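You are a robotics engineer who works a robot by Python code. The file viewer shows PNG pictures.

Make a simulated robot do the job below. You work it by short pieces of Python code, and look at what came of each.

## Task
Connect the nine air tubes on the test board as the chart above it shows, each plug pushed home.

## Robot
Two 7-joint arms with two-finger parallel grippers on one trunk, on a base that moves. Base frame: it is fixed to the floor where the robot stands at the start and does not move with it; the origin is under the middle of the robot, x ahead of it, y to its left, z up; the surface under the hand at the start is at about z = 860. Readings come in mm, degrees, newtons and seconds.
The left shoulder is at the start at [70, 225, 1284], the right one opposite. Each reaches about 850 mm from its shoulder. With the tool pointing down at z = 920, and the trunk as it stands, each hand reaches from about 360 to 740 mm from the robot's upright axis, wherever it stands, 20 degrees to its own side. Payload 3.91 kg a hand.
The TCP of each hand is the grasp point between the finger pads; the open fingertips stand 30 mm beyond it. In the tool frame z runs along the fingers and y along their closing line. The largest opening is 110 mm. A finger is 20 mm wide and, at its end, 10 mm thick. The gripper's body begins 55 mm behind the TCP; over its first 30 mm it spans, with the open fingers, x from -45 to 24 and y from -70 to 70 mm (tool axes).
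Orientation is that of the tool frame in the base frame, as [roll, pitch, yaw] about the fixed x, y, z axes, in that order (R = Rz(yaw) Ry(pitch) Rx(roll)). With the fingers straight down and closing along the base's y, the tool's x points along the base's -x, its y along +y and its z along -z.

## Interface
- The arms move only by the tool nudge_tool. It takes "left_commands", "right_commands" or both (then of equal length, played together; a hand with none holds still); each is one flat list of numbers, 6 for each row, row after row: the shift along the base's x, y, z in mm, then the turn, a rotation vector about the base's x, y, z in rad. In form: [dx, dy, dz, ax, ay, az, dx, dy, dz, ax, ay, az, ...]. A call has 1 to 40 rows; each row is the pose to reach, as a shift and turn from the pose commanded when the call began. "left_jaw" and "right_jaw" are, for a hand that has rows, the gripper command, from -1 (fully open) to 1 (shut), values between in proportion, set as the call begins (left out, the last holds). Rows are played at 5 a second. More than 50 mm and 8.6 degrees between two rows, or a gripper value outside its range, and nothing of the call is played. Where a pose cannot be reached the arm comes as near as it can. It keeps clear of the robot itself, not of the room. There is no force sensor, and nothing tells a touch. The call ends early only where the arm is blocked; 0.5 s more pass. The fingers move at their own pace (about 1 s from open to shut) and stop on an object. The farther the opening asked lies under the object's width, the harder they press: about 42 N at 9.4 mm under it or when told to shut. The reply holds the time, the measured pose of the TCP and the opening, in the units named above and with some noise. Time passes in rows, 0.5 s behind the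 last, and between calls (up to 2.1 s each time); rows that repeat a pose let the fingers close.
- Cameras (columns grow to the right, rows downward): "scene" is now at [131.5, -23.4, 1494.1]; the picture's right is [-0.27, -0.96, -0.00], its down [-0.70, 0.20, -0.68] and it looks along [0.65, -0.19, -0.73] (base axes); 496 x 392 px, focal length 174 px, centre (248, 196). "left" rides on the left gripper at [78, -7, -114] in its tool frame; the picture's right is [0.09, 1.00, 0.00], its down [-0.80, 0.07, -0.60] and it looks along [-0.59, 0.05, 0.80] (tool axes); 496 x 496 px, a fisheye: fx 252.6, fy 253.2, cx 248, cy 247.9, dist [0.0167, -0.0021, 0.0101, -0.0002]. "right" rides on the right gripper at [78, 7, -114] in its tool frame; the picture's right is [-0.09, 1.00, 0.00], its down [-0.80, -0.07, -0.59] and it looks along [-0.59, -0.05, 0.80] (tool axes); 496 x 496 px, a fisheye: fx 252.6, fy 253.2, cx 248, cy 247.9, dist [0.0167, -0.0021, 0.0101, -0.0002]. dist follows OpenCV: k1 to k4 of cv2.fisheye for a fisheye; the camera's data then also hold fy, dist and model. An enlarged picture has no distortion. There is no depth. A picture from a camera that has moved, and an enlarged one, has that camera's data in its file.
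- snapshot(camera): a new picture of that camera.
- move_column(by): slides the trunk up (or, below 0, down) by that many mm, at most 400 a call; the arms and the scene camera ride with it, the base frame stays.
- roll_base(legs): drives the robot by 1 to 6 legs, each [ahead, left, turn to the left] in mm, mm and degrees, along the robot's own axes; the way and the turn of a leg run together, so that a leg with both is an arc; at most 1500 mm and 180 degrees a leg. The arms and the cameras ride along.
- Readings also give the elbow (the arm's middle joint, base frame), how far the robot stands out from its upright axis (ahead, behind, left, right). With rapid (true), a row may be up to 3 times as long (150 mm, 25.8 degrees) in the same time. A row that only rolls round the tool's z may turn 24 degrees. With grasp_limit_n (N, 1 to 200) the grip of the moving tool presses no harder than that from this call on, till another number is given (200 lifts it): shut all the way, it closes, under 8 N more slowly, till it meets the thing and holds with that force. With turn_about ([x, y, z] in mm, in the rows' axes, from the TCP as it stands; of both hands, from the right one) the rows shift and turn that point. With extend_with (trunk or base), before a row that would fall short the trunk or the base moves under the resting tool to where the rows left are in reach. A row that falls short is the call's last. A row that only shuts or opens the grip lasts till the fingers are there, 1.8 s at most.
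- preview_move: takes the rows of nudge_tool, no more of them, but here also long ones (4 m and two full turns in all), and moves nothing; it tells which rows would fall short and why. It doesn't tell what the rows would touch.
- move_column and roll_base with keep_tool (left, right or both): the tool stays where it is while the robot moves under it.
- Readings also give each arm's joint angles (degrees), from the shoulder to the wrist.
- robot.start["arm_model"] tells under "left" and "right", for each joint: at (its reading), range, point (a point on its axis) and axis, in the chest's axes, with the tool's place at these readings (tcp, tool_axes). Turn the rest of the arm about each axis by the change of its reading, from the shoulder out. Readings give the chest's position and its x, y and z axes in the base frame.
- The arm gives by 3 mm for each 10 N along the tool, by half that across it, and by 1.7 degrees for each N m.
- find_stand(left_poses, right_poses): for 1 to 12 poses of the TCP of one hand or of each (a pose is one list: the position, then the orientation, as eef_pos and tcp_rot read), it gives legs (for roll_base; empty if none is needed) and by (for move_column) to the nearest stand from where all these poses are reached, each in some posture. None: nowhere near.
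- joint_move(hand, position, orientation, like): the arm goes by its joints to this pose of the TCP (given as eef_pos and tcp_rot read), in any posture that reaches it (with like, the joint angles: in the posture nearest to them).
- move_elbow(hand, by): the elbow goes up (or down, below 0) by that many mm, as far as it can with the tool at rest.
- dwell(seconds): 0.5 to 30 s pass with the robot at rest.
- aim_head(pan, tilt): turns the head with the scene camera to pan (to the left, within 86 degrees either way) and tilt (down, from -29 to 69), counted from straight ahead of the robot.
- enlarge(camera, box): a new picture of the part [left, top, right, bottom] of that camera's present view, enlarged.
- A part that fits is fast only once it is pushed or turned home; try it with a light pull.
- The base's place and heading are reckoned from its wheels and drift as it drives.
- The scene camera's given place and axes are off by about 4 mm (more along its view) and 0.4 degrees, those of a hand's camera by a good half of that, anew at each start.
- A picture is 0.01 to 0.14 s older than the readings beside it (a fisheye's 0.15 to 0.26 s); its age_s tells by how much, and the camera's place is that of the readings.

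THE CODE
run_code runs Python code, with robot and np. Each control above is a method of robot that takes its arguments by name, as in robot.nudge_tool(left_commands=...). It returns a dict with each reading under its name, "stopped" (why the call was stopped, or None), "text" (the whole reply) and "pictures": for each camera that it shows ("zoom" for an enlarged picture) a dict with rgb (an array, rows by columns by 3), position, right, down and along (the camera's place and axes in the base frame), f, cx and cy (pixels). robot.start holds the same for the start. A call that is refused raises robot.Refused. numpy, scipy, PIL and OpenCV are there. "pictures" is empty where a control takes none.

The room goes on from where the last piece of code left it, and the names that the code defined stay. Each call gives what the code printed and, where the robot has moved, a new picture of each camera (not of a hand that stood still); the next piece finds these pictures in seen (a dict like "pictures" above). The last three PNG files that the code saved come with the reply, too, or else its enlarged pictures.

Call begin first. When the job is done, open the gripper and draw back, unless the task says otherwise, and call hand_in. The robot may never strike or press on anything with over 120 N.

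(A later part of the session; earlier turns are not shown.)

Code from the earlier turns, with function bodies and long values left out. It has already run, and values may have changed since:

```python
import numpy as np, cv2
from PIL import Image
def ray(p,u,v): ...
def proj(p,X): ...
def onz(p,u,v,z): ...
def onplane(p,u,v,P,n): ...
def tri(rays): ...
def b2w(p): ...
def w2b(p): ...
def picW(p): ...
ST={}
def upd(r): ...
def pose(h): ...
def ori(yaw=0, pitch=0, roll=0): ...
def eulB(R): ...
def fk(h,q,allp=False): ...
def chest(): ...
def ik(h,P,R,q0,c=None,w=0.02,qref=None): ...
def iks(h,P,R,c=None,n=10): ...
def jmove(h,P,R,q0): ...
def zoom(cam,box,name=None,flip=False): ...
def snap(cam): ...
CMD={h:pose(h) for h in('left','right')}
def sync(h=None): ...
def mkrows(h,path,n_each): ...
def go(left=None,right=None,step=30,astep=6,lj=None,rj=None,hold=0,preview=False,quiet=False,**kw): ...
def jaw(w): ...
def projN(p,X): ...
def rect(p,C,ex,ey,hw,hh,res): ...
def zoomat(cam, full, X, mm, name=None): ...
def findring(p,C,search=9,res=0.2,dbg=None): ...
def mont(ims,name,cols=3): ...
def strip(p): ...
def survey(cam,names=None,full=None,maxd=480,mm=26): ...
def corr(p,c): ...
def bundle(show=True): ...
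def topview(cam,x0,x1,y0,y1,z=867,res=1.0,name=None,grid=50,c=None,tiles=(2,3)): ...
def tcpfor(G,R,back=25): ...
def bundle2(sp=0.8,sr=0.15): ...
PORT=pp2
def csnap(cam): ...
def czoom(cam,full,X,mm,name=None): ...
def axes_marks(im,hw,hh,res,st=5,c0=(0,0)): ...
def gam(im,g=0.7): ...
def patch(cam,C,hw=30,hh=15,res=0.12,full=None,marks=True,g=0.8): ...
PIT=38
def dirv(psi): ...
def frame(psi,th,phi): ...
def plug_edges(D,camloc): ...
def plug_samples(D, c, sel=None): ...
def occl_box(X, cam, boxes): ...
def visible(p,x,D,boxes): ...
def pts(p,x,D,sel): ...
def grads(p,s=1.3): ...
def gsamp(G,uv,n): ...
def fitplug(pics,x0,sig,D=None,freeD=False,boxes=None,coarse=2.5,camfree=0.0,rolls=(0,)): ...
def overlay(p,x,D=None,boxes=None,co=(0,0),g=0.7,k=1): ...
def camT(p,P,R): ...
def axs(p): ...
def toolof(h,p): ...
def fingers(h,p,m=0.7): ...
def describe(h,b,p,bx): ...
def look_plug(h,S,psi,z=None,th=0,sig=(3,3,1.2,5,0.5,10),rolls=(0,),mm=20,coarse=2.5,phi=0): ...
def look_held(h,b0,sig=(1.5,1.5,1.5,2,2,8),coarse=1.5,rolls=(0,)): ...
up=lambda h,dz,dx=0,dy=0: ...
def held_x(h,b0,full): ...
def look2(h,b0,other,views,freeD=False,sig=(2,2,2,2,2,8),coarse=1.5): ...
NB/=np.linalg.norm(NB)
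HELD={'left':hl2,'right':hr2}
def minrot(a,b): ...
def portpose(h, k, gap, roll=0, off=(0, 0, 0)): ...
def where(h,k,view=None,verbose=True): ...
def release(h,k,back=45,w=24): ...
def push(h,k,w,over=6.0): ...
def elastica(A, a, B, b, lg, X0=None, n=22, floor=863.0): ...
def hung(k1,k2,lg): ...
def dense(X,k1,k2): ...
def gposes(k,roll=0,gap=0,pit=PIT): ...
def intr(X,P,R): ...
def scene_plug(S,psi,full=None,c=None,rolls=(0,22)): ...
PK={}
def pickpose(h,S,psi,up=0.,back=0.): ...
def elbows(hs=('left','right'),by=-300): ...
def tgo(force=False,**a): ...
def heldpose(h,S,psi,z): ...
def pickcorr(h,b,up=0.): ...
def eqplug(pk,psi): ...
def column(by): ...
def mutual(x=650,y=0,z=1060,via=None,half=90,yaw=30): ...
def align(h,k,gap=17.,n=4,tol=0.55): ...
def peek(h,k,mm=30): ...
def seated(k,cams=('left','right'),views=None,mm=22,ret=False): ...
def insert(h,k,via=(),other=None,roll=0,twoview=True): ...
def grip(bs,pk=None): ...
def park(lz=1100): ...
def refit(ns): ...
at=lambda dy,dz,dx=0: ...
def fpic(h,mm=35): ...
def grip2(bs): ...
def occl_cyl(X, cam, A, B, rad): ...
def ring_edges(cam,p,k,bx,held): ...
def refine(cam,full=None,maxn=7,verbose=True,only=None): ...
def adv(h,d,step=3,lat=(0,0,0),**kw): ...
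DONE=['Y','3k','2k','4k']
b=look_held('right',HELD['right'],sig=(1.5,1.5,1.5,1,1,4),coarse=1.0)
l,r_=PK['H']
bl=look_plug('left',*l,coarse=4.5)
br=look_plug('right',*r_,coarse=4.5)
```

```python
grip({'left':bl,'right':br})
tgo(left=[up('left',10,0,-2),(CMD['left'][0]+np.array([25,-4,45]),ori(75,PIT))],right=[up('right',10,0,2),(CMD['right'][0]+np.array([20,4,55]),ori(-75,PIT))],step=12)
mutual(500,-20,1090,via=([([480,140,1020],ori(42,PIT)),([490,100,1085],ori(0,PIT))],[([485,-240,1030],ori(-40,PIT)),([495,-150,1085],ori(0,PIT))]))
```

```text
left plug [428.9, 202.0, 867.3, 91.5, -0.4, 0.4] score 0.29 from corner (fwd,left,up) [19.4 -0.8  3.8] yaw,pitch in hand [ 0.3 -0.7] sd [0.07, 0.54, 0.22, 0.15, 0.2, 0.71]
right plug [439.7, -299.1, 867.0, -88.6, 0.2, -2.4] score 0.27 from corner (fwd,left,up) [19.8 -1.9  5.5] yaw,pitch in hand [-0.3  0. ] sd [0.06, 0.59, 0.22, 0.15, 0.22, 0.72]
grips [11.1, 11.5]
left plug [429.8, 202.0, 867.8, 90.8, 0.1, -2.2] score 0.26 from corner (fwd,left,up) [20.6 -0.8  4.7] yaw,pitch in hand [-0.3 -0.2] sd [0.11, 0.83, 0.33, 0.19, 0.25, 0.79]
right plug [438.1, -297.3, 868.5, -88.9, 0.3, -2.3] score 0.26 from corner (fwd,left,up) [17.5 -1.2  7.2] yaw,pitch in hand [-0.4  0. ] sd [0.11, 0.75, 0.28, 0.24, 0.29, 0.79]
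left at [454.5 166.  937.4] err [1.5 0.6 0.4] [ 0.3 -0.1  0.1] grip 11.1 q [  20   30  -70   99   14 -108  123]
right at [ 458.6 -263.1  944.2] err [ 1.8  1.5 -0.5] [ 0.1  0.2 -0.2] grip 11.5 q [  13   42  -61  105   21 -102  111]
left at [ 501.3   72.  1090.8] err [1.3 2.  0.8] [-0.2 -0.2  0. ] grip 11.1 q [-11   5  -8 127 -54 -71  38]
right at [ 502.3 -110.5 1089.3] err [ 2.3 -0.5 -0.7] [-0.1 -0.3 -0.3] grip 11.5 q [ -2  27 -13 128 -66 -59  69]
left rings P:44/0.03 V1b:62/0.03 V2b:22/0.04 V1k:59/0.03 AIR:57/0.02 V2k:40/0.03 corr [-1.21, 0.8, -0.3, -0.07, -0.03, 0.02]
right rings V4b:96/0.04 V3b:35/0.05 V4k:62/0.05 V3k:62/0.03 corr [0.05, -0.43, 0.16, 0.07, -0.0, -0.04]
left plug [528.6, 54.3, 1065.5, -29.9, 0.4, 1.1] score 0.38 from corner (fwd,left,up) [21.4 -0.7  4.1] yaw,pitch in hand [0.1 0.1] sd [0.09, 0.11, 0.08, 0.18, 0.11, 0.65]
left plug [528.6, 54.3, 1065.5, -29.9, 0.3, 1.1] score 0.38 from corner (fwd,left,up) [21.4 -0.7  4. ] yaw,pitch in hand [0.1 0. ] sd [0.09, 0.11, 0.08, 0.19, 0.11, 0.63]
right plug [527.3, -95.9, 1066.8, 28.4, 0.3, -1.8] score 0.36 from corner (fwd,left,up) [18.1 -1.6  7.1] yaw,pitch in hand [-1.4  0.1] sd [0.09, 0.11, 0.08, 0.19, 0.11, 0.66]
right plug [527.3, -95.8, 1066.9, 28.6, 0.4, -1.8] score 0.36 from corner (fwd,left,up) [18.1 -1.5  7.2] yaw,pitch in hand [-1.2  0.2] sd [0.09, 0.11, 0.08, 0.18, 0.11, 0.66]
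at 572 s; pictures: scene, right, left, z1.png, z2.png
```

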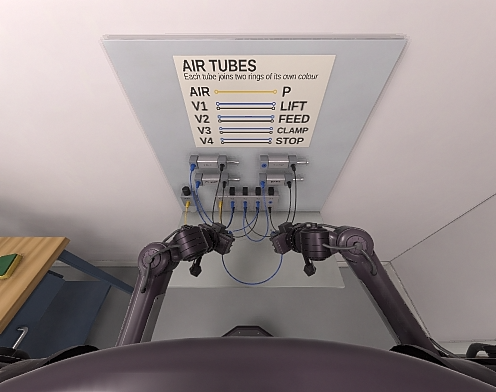

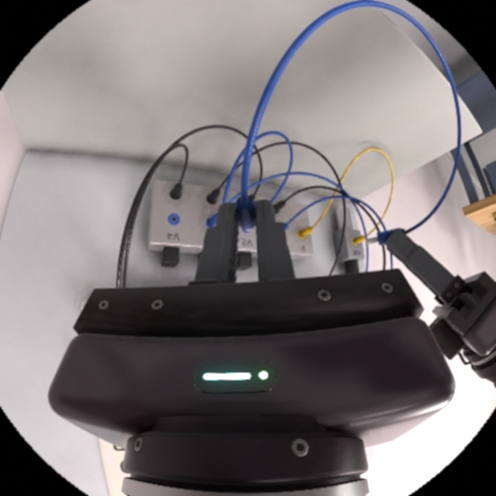

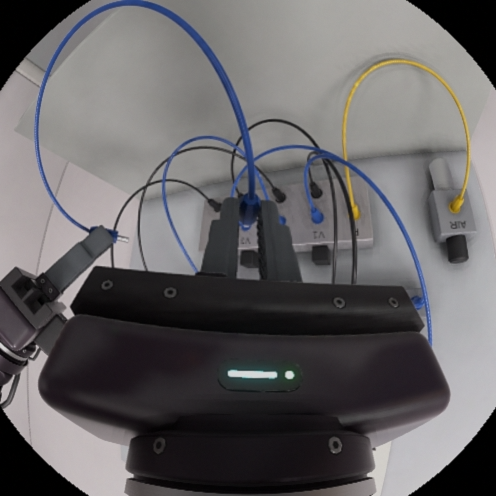

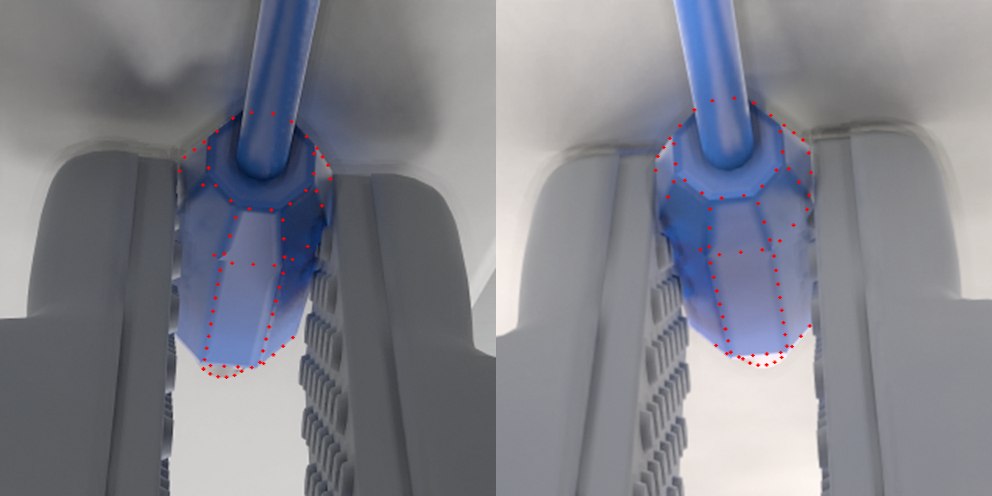

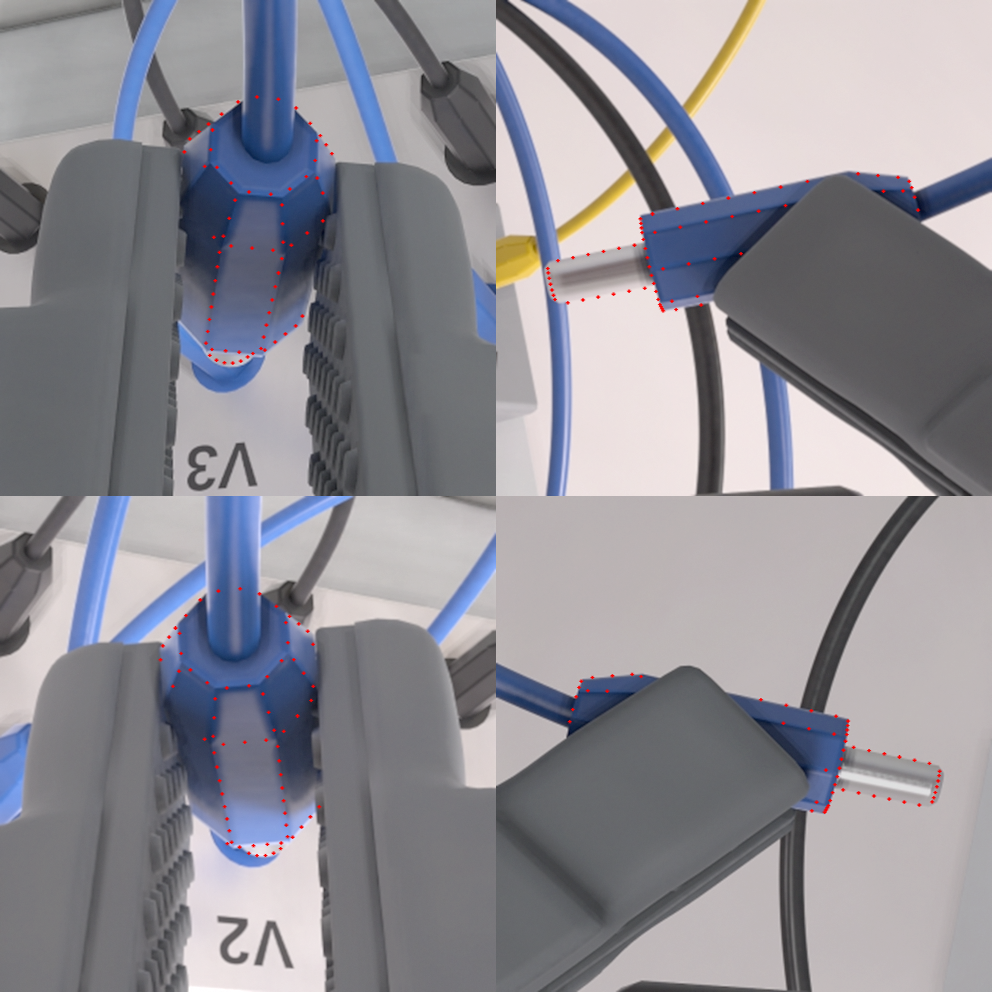

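```python
tgo(right=[([500,-126,1050],ori(0,PIT,3)),portpose('right','V4b',150,3,off=(0,-12,25)),portpose('right','V4b',80,3,off=(0,-8,12)),portpose('right','V4b',45,3)],left=([505,85,1080],ori(-35,PIT)),step=15,hold=2)
zoom('scene',[200,150,330,260],'z1.png')
```

```text
left at [ 505.3   85.6 1081.5] err [0.3 0.6 1.5] [-0.2 -0.1 -0.1] grip 11.1 q [-10  -4   2 124 -72 -69  37]
right at [ 663.3 -114.1 1009.6] err [ 1.5 -0.2  1.5] [-0.3  0.1 -0.2] grip 11.5 q [ 20  23 -37  92 -18 -61  59]
at 577 s; pictures: scene, right, left, z1.png
```

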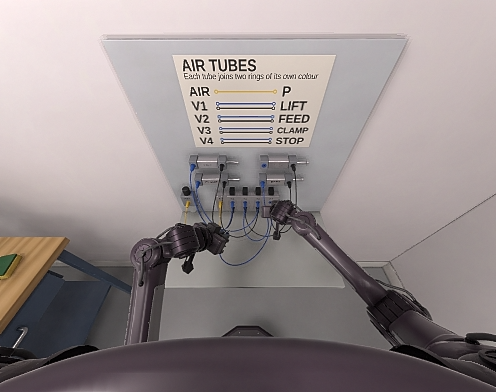

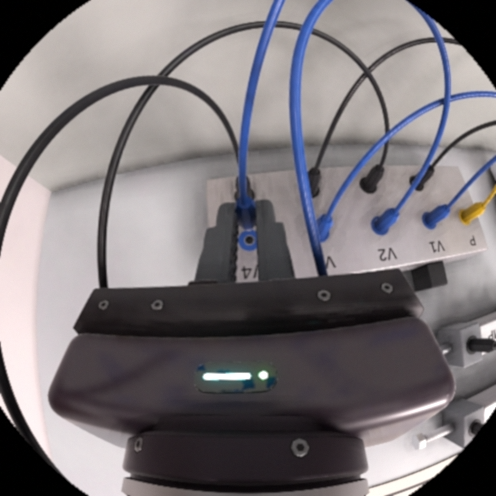

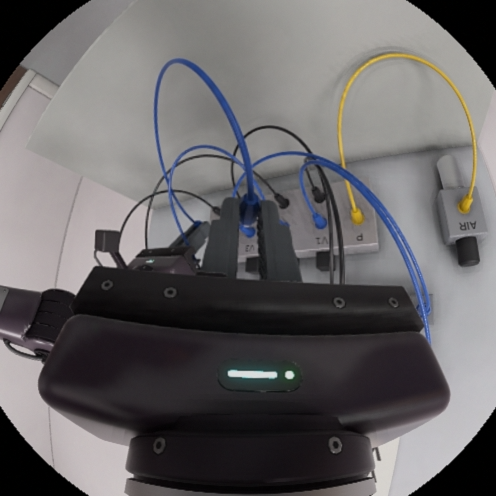

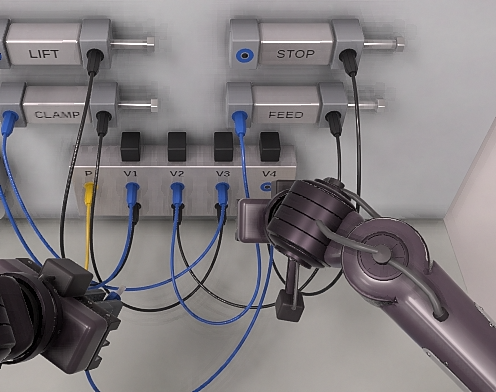

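```python
ok=insert('right','V4b',roll=3)
```

```text
right at [ 689.2 -113.2 1007.4] err [ 2.5  0.7 -0.7] [-0.3  0.1 -0.2] grip 11.5 q [ 24  20 -37  86 -18 -60  58]
right plug [716.9, -113.1, 985.3, 0.1, 0.3, 1.8] score 0.35 from corner (fwd,left,up) [17.9 -1.2  7.4] yaw,pitch in hand [-0.6  0.4] sd [0.41, 0.07, 0.16, 0.17, 0.18, 0.77]
  tip change in grip [-0.19, 0.41, 0.32]
  right->V4b gap 17.38 tip off (y,z) 1.43 -0.43  angle(y,z) -0.02 0.23 rings 7
  right->V4b gap 16.77 tip off (y,z) -0.49 -0.02  angle(y,z) -0.13 0.25 rings 7
  right->V4b gap 9.88 tip off (y,z) -0.48 -0.02  angle(y,z) -0.31 0.21 rings 7
  right->V4b gap 0.04 tip off (y,z) -0.44 -0.06  angle(y,z) -0.63 0.17 rings 7
  right->V4b gap -0.05 tip off (y,z) -0.45 -0.04  angle(y,z) 0.04 0.34 rings 7
  lag pushing -2.3, pulling 6.9; gap 0.04 -> -0.05
V4b HOME
at 584 s; pictures: scene, right, z1.png
```

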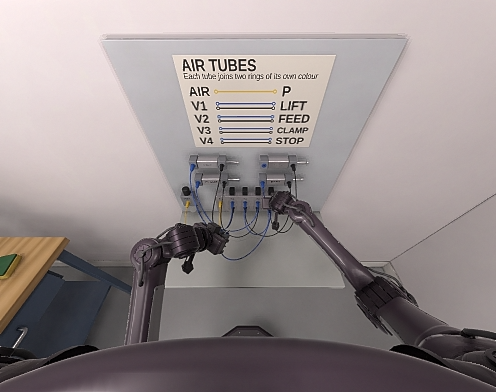

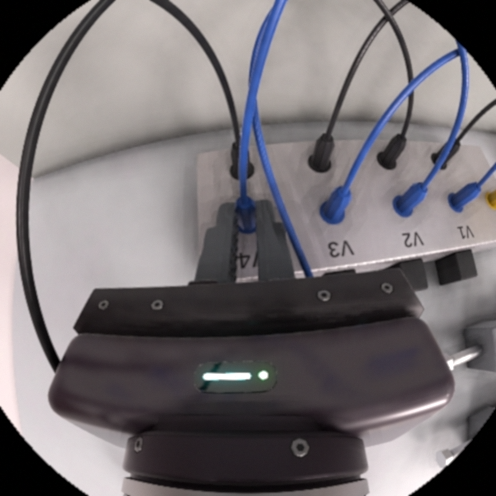

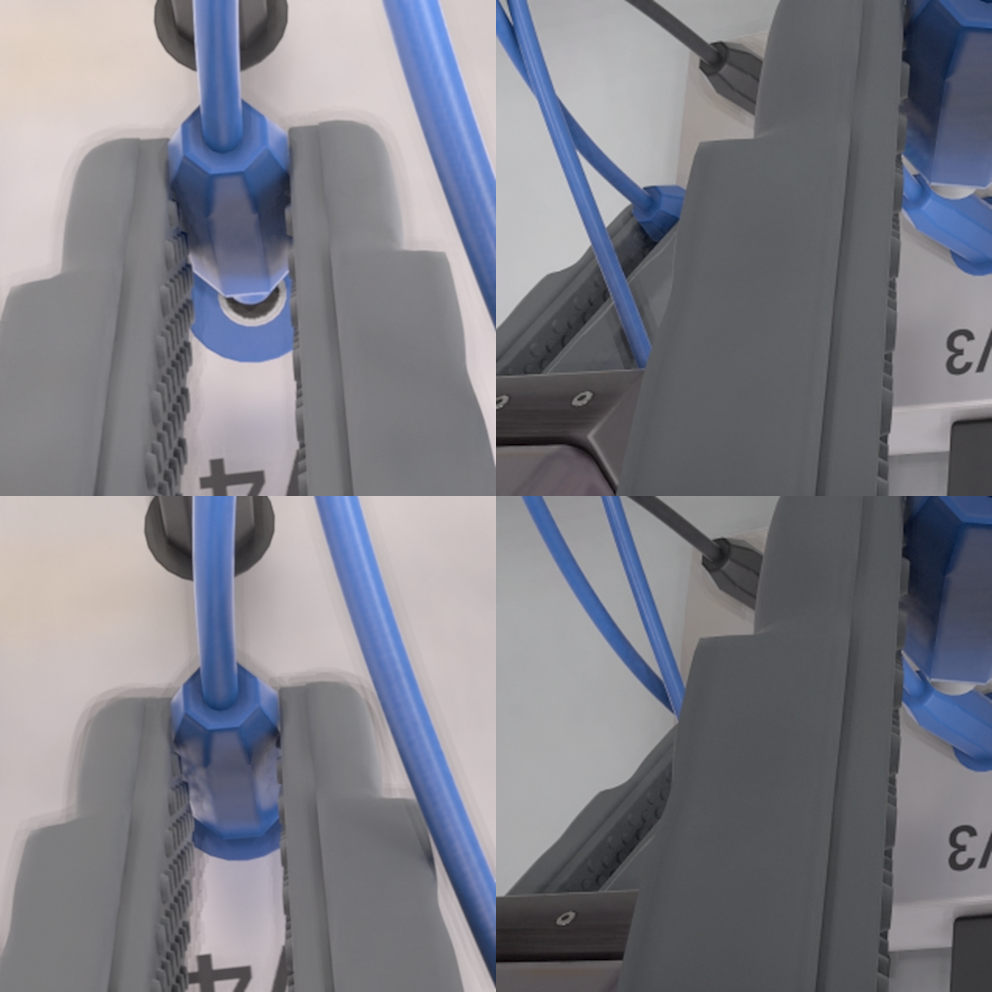

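```python
release('right','V4b',back=40,w=21)
tgo(right=[([620,-120,1045],ori(0,PIT,3)),([560,-124,1050],ori(0,PIT,3))],step=12,hold=1)
zoom('scene',[200,150,330,270],'z1.png')
```

```text
right at [ 563.9 -123.3 1050.7] err [3.9 0.7 0.7] [-0.3 -0.2  0.1] grip 21.3 q [  6  33 -35 117 -17 -70  64]
at 589 s; pictures: scene, right, z1.png
```

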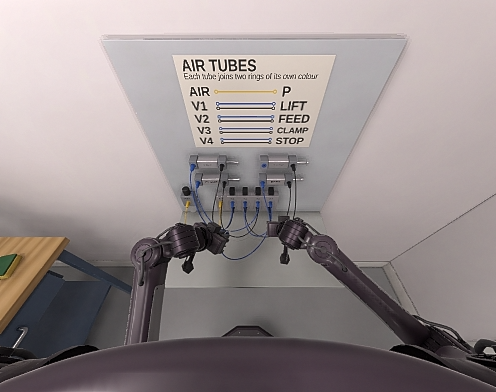

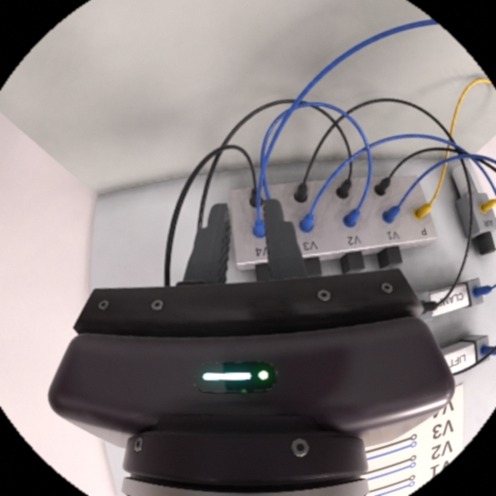

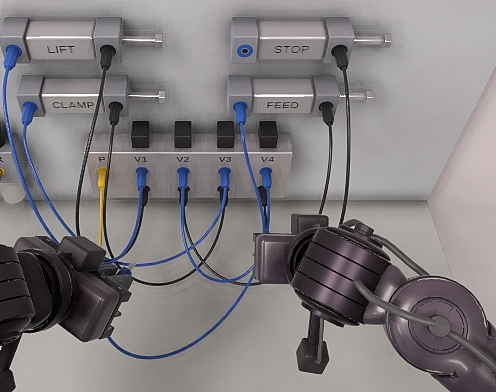

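```python
tgo(right=[([505,-128,1060],ori(0,PIT,3)),([510,-310,1070],ori(10,PIT))],step=20,quiet=True)
ok=insert('left','STOPb',roll=-12,via=[([530,10,1130],ori(-25,PIT,-6)),([580,-50,1210],ori(-12,PIT,-12))])
```

```text
left at [ 685.2  -62.6 1232.3] err [1.5 0.  1.6] [-0.2 -0.1  0.1] grip 11.1 q [ 86  12 -78  82 -73 -37 154]
left plug [716.6, -68.5, 1206.6, -0.2, 0.2, -11.9] score 0.38 from corner (fwd,left,up) [21.6 -0.7  4.4] yaw,pitch in hand [0.1 0.2] sd [0.42, 0.07, 0.18, 0.18, 0.18, 0.85]
  tip change in grip [0.22, 0.01, 0.43]
  left->STOPb gap 18.87 tip off (y,z) -0.03 0.79  angle(y,z) 0.09 0.03 rings 7
  left->STOPb gap 17.33 tip off (y,z) 0.40 -0.03  angle(y,z) 0.08 -0.01 rings 7
  left->STOPb gap 9.45 tip off (y,z) -0.05 -0.31  angle(y,z) -0.11 -0.02 rings 6
  left->STOPb gap 0.14 tip off (y,z) -0.11 -0.41  angle(y,z) -0.58 0.19 rings 7
  left->STOPb gap 0.16 tip off (y,z) 0.07 -0.31  angle(y,z) 0.35 -0.01 rings 7
  lag pushing -4.8, pulling 3.4; gap 0.14 -> 0.16
STOPb HOME
at 607 s; pictures: scene, right, left, z1.png
```

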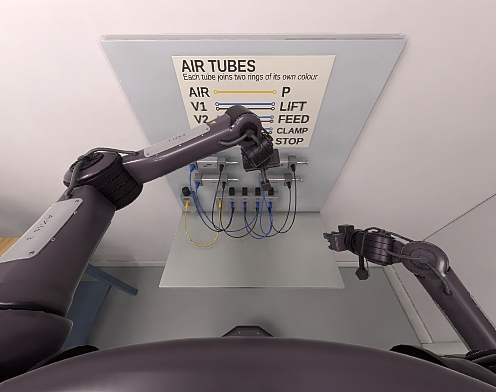

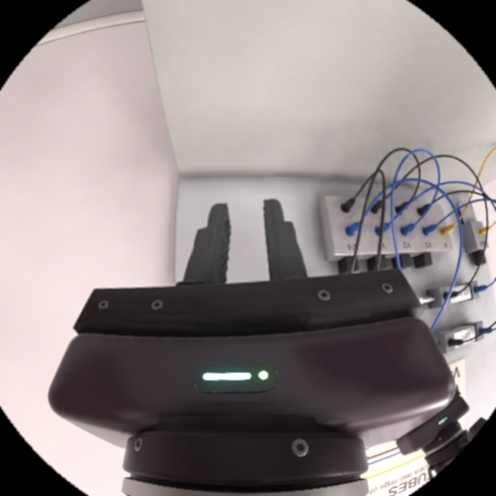

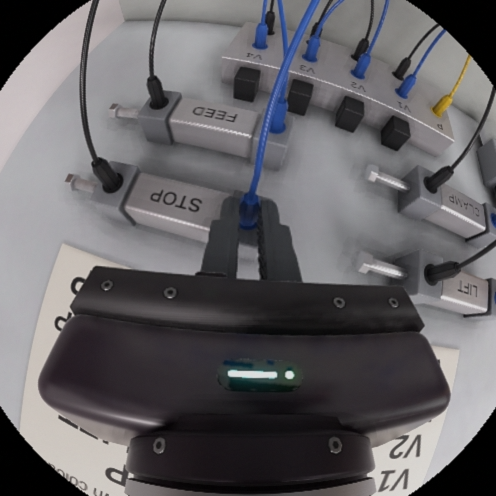

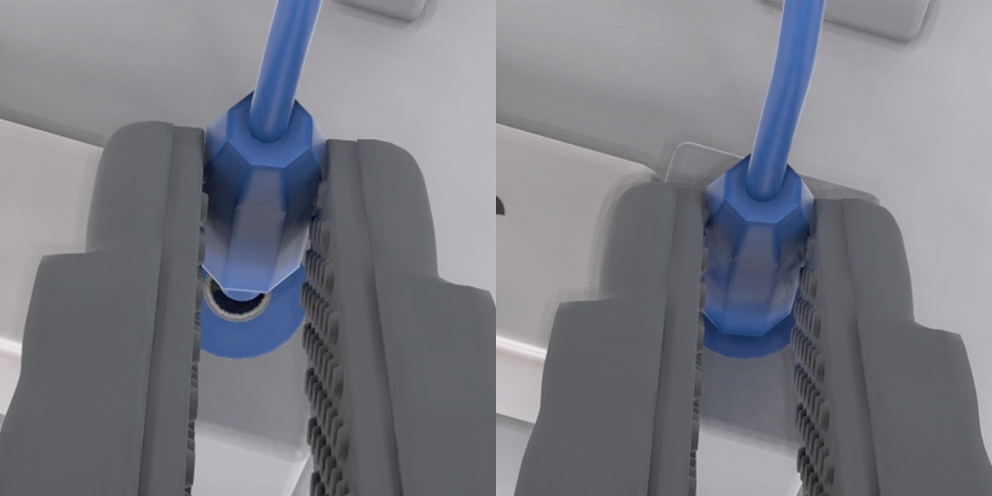

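```python
release('left','STOPb',back=40); DONE.append('4b')
tgo(left=[([600,-30,1265],ori(-12,PIT+5,-12)),([570,120,1270],ori(-25,PIT+5,-6)),([600,330,1270],ori(-45,PIT)),([660,340,1270],ori(-62,PIT))],
    right=[([540,-340,1150],ori(25,PIT)),([580,-340,1230],ori(40,PIT)),([620,-330,1270],ori(50,PIT)),([660,-320,1270],ori(62,PIT))],lj=-1,rj=-1,step=22,hold=2)
def inspect(cam,ks):
    v=refine(cam,verbose=False); fc=corr(v[0],v[1]); ims=[]
    for k in ks:
        C=PORT[k]-NB*14; p=corr(zoomat(cam,fc,C,26),v[1]); d=C-p['position']; d/=np.linalg.norm(d)
        ey=np.cross(d,NB); ey/=np.linalg.norm(ey); ey*=-np.sign(ey[2])
        im=gam(rect(p,PORT[k]-NB*13,NB,ey,24,15,0.15),0.65)
        for s in(0,-30):
            j=int((s+13+24)/0.15); cv2.line(im,(j,0),(j,22),(255,0,0),1); cv2.line(im,(j,178),(j,200),(255,0,0),1)
        cv2.putText(im,k+' %d'%np.degrees(np.arccos(d@NB)),(60,14),0,.5,(255,255,255),1); ims.append(im)
    return ims
ims=inspect('left',['LIFTb','LIFTk','CLAMPb','CLAMPk'])+inspect('right',['STOPb','STOPk','FEEDb','FEEDk'])
mont(ims,'z1.png',4)
zoom('scene',[172,140,322,260],'z2.png')
```

```text
left at [ 661.2  340.8 1271.6] err [1.2 0.8 1.6] [-0.3 -0.1 -0.1] grip 109.7 q [ 91  64 -78  75 -78  26  44]
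right at [ 661.1 -319.9 1270.9] err [1.1 0.1 0.9] [ 0.  -0.4 -0.2] grip 110.2 q [ 77  61 -56  77 -84  16  46]
at 616 s; pictures: scene, right, left, z1.png, z2.png
```

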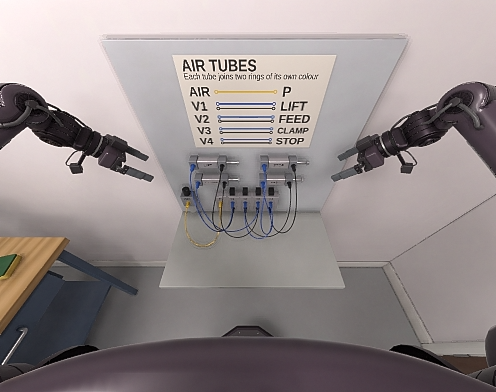

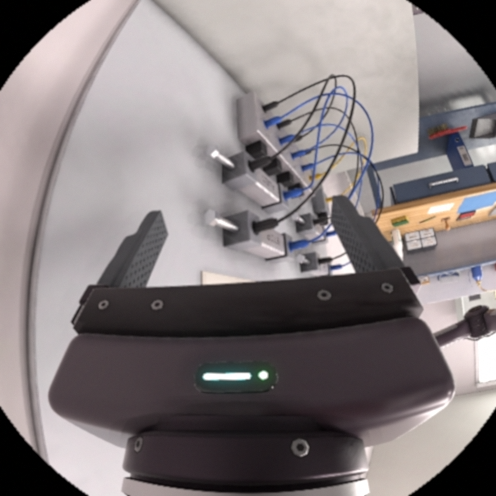

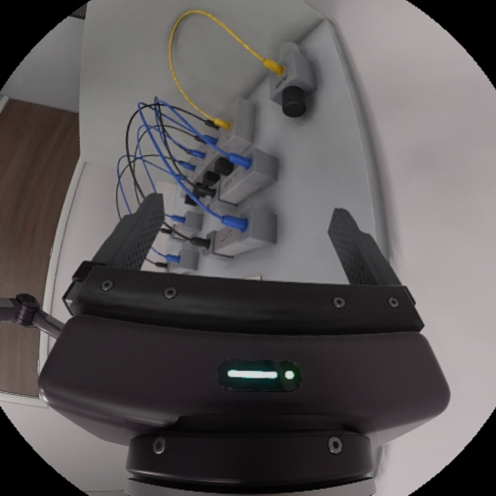

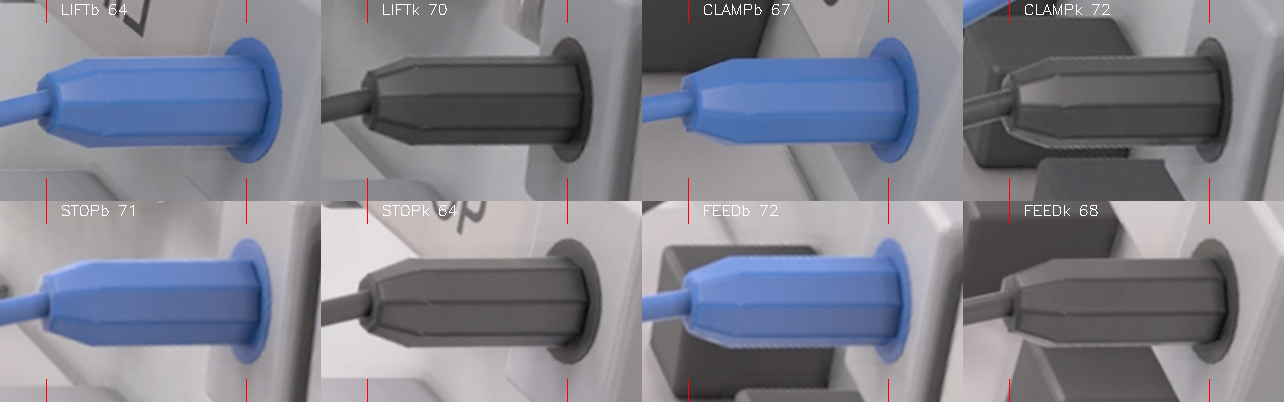

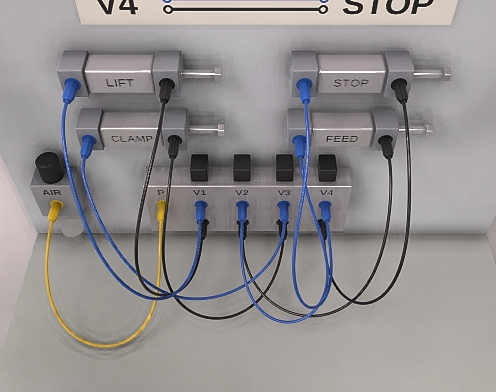

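```python
tgo(left=[([650,350,1110],ori(-62,PIT))],right=[([650,-320,1100],ori(62,PIT))],step=22,hold=2)
ims=inspect('left',['AIR','P','V1b','V1k','V2b','V2k'])+inspect('right',['V2b','V2k','V3b','V3k','V4b','V4k'])
mont(ims,'z1.png',4)
```

```text
left at [ 651.6  350.9 1109.4] err [ 1.6  0.9 -0.6] [-0.3 -0.1 -0. ] grip 109.7 q [ 74  66 -84  75 -55  26  41]
right at [ 652.7 -319.2 1099.3] err [ 2.7  0.8 -0.7] [-0.  -0.1 -0.2] grip 110.2 q [ 62  63 -68  78 -59  18  41]
at 619 s; pictures: scene, right, left, z1.png
```

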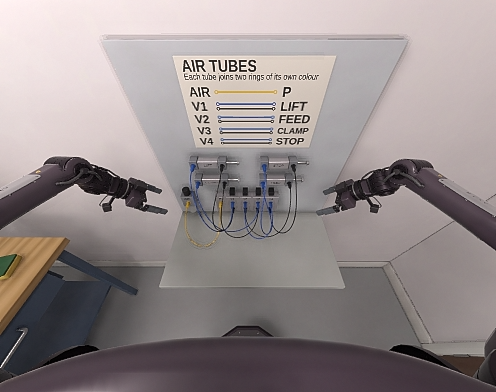

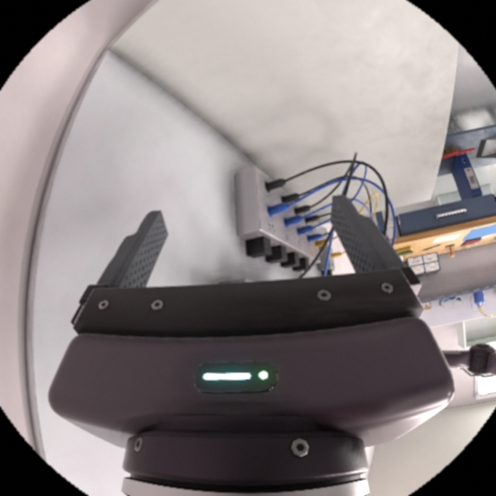

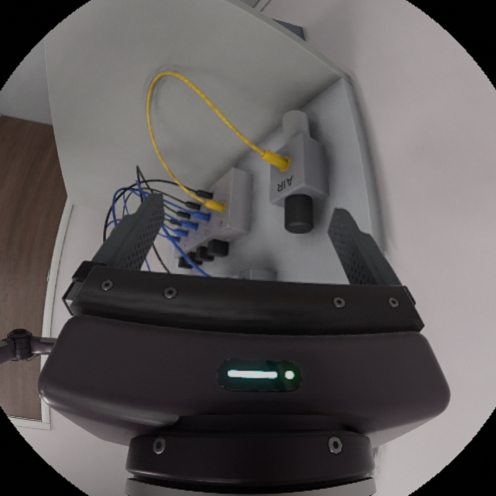

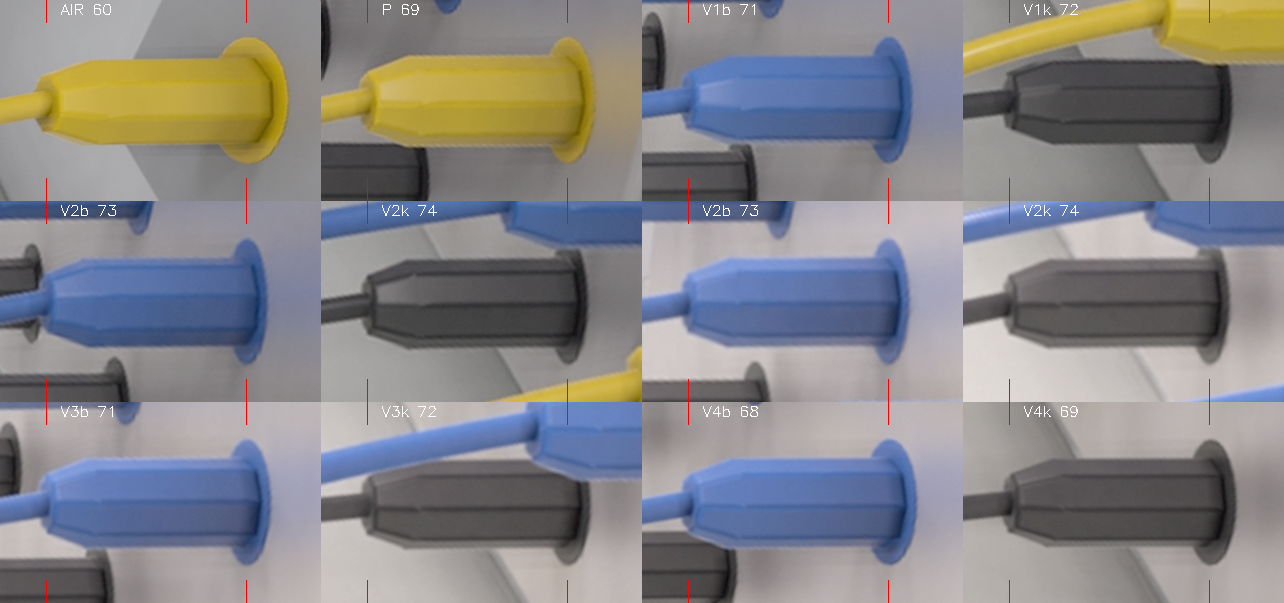

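```python
tgo(left=[([560,380,1130],ori(-40,PIT)),([470,380,1150],ori(-20,PIT))],right=[([560,-370,1120],ori(40,PIT)),([470,-380,1150],ori(20,PIT))],step=22,hold=1)
upd(robot.dwell(seconds=3))
zoom('scene',[160,50,340,260],'z1.png'); zoom('scene',[175,148,315,255],'z2.png')
print(ST['left_grip_width'],ST['right_grip_width'])
```

```text
left at [ 470.6  380.7 1147.3] err [ 0.6  0.7 -2.7] [-0.2 -0.3 -0.1] grip 109.7 q [ 65 113 -85 130 -31  -2  85]
right at [ 474.2 -377.7 1149.8] err [ 4.2  2.3 -0.2] [-0.4 -0.1 -0. ] grip 110.2 q [ 46 113 -71 132 -24  -2  89]
109.7 110.2
at 626 s; pictures: scene, right, left, z1.png, z2.png
```

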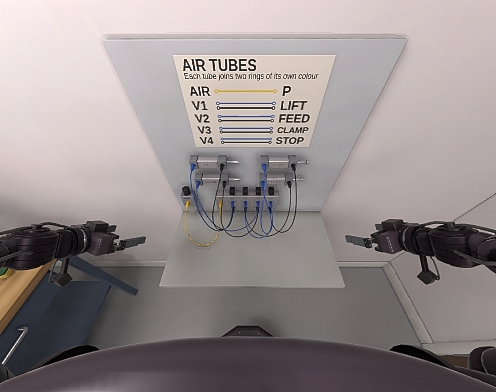

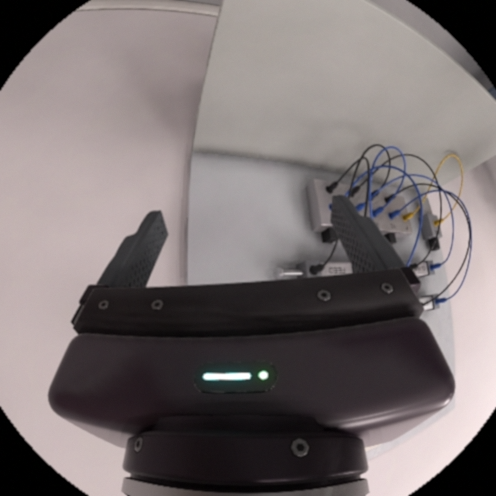

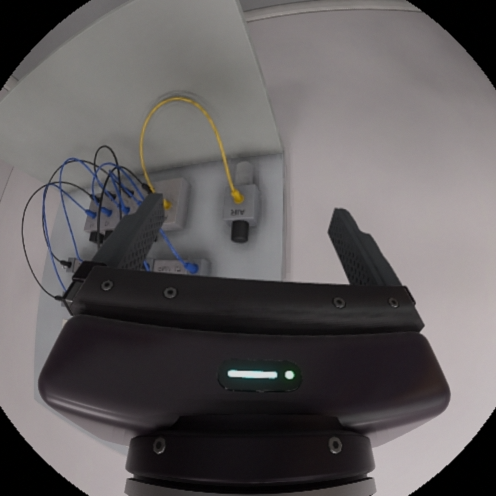

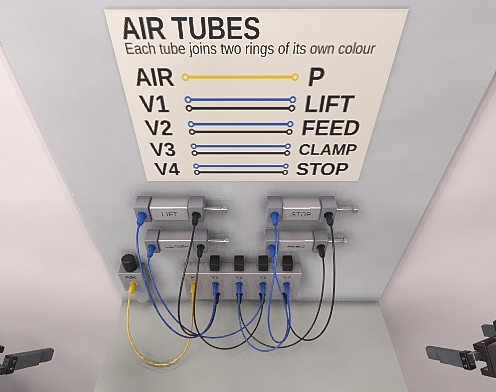

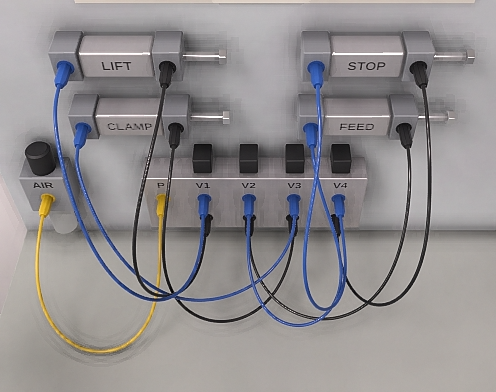

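Request:
hand_in()

```text
Handed in.
```

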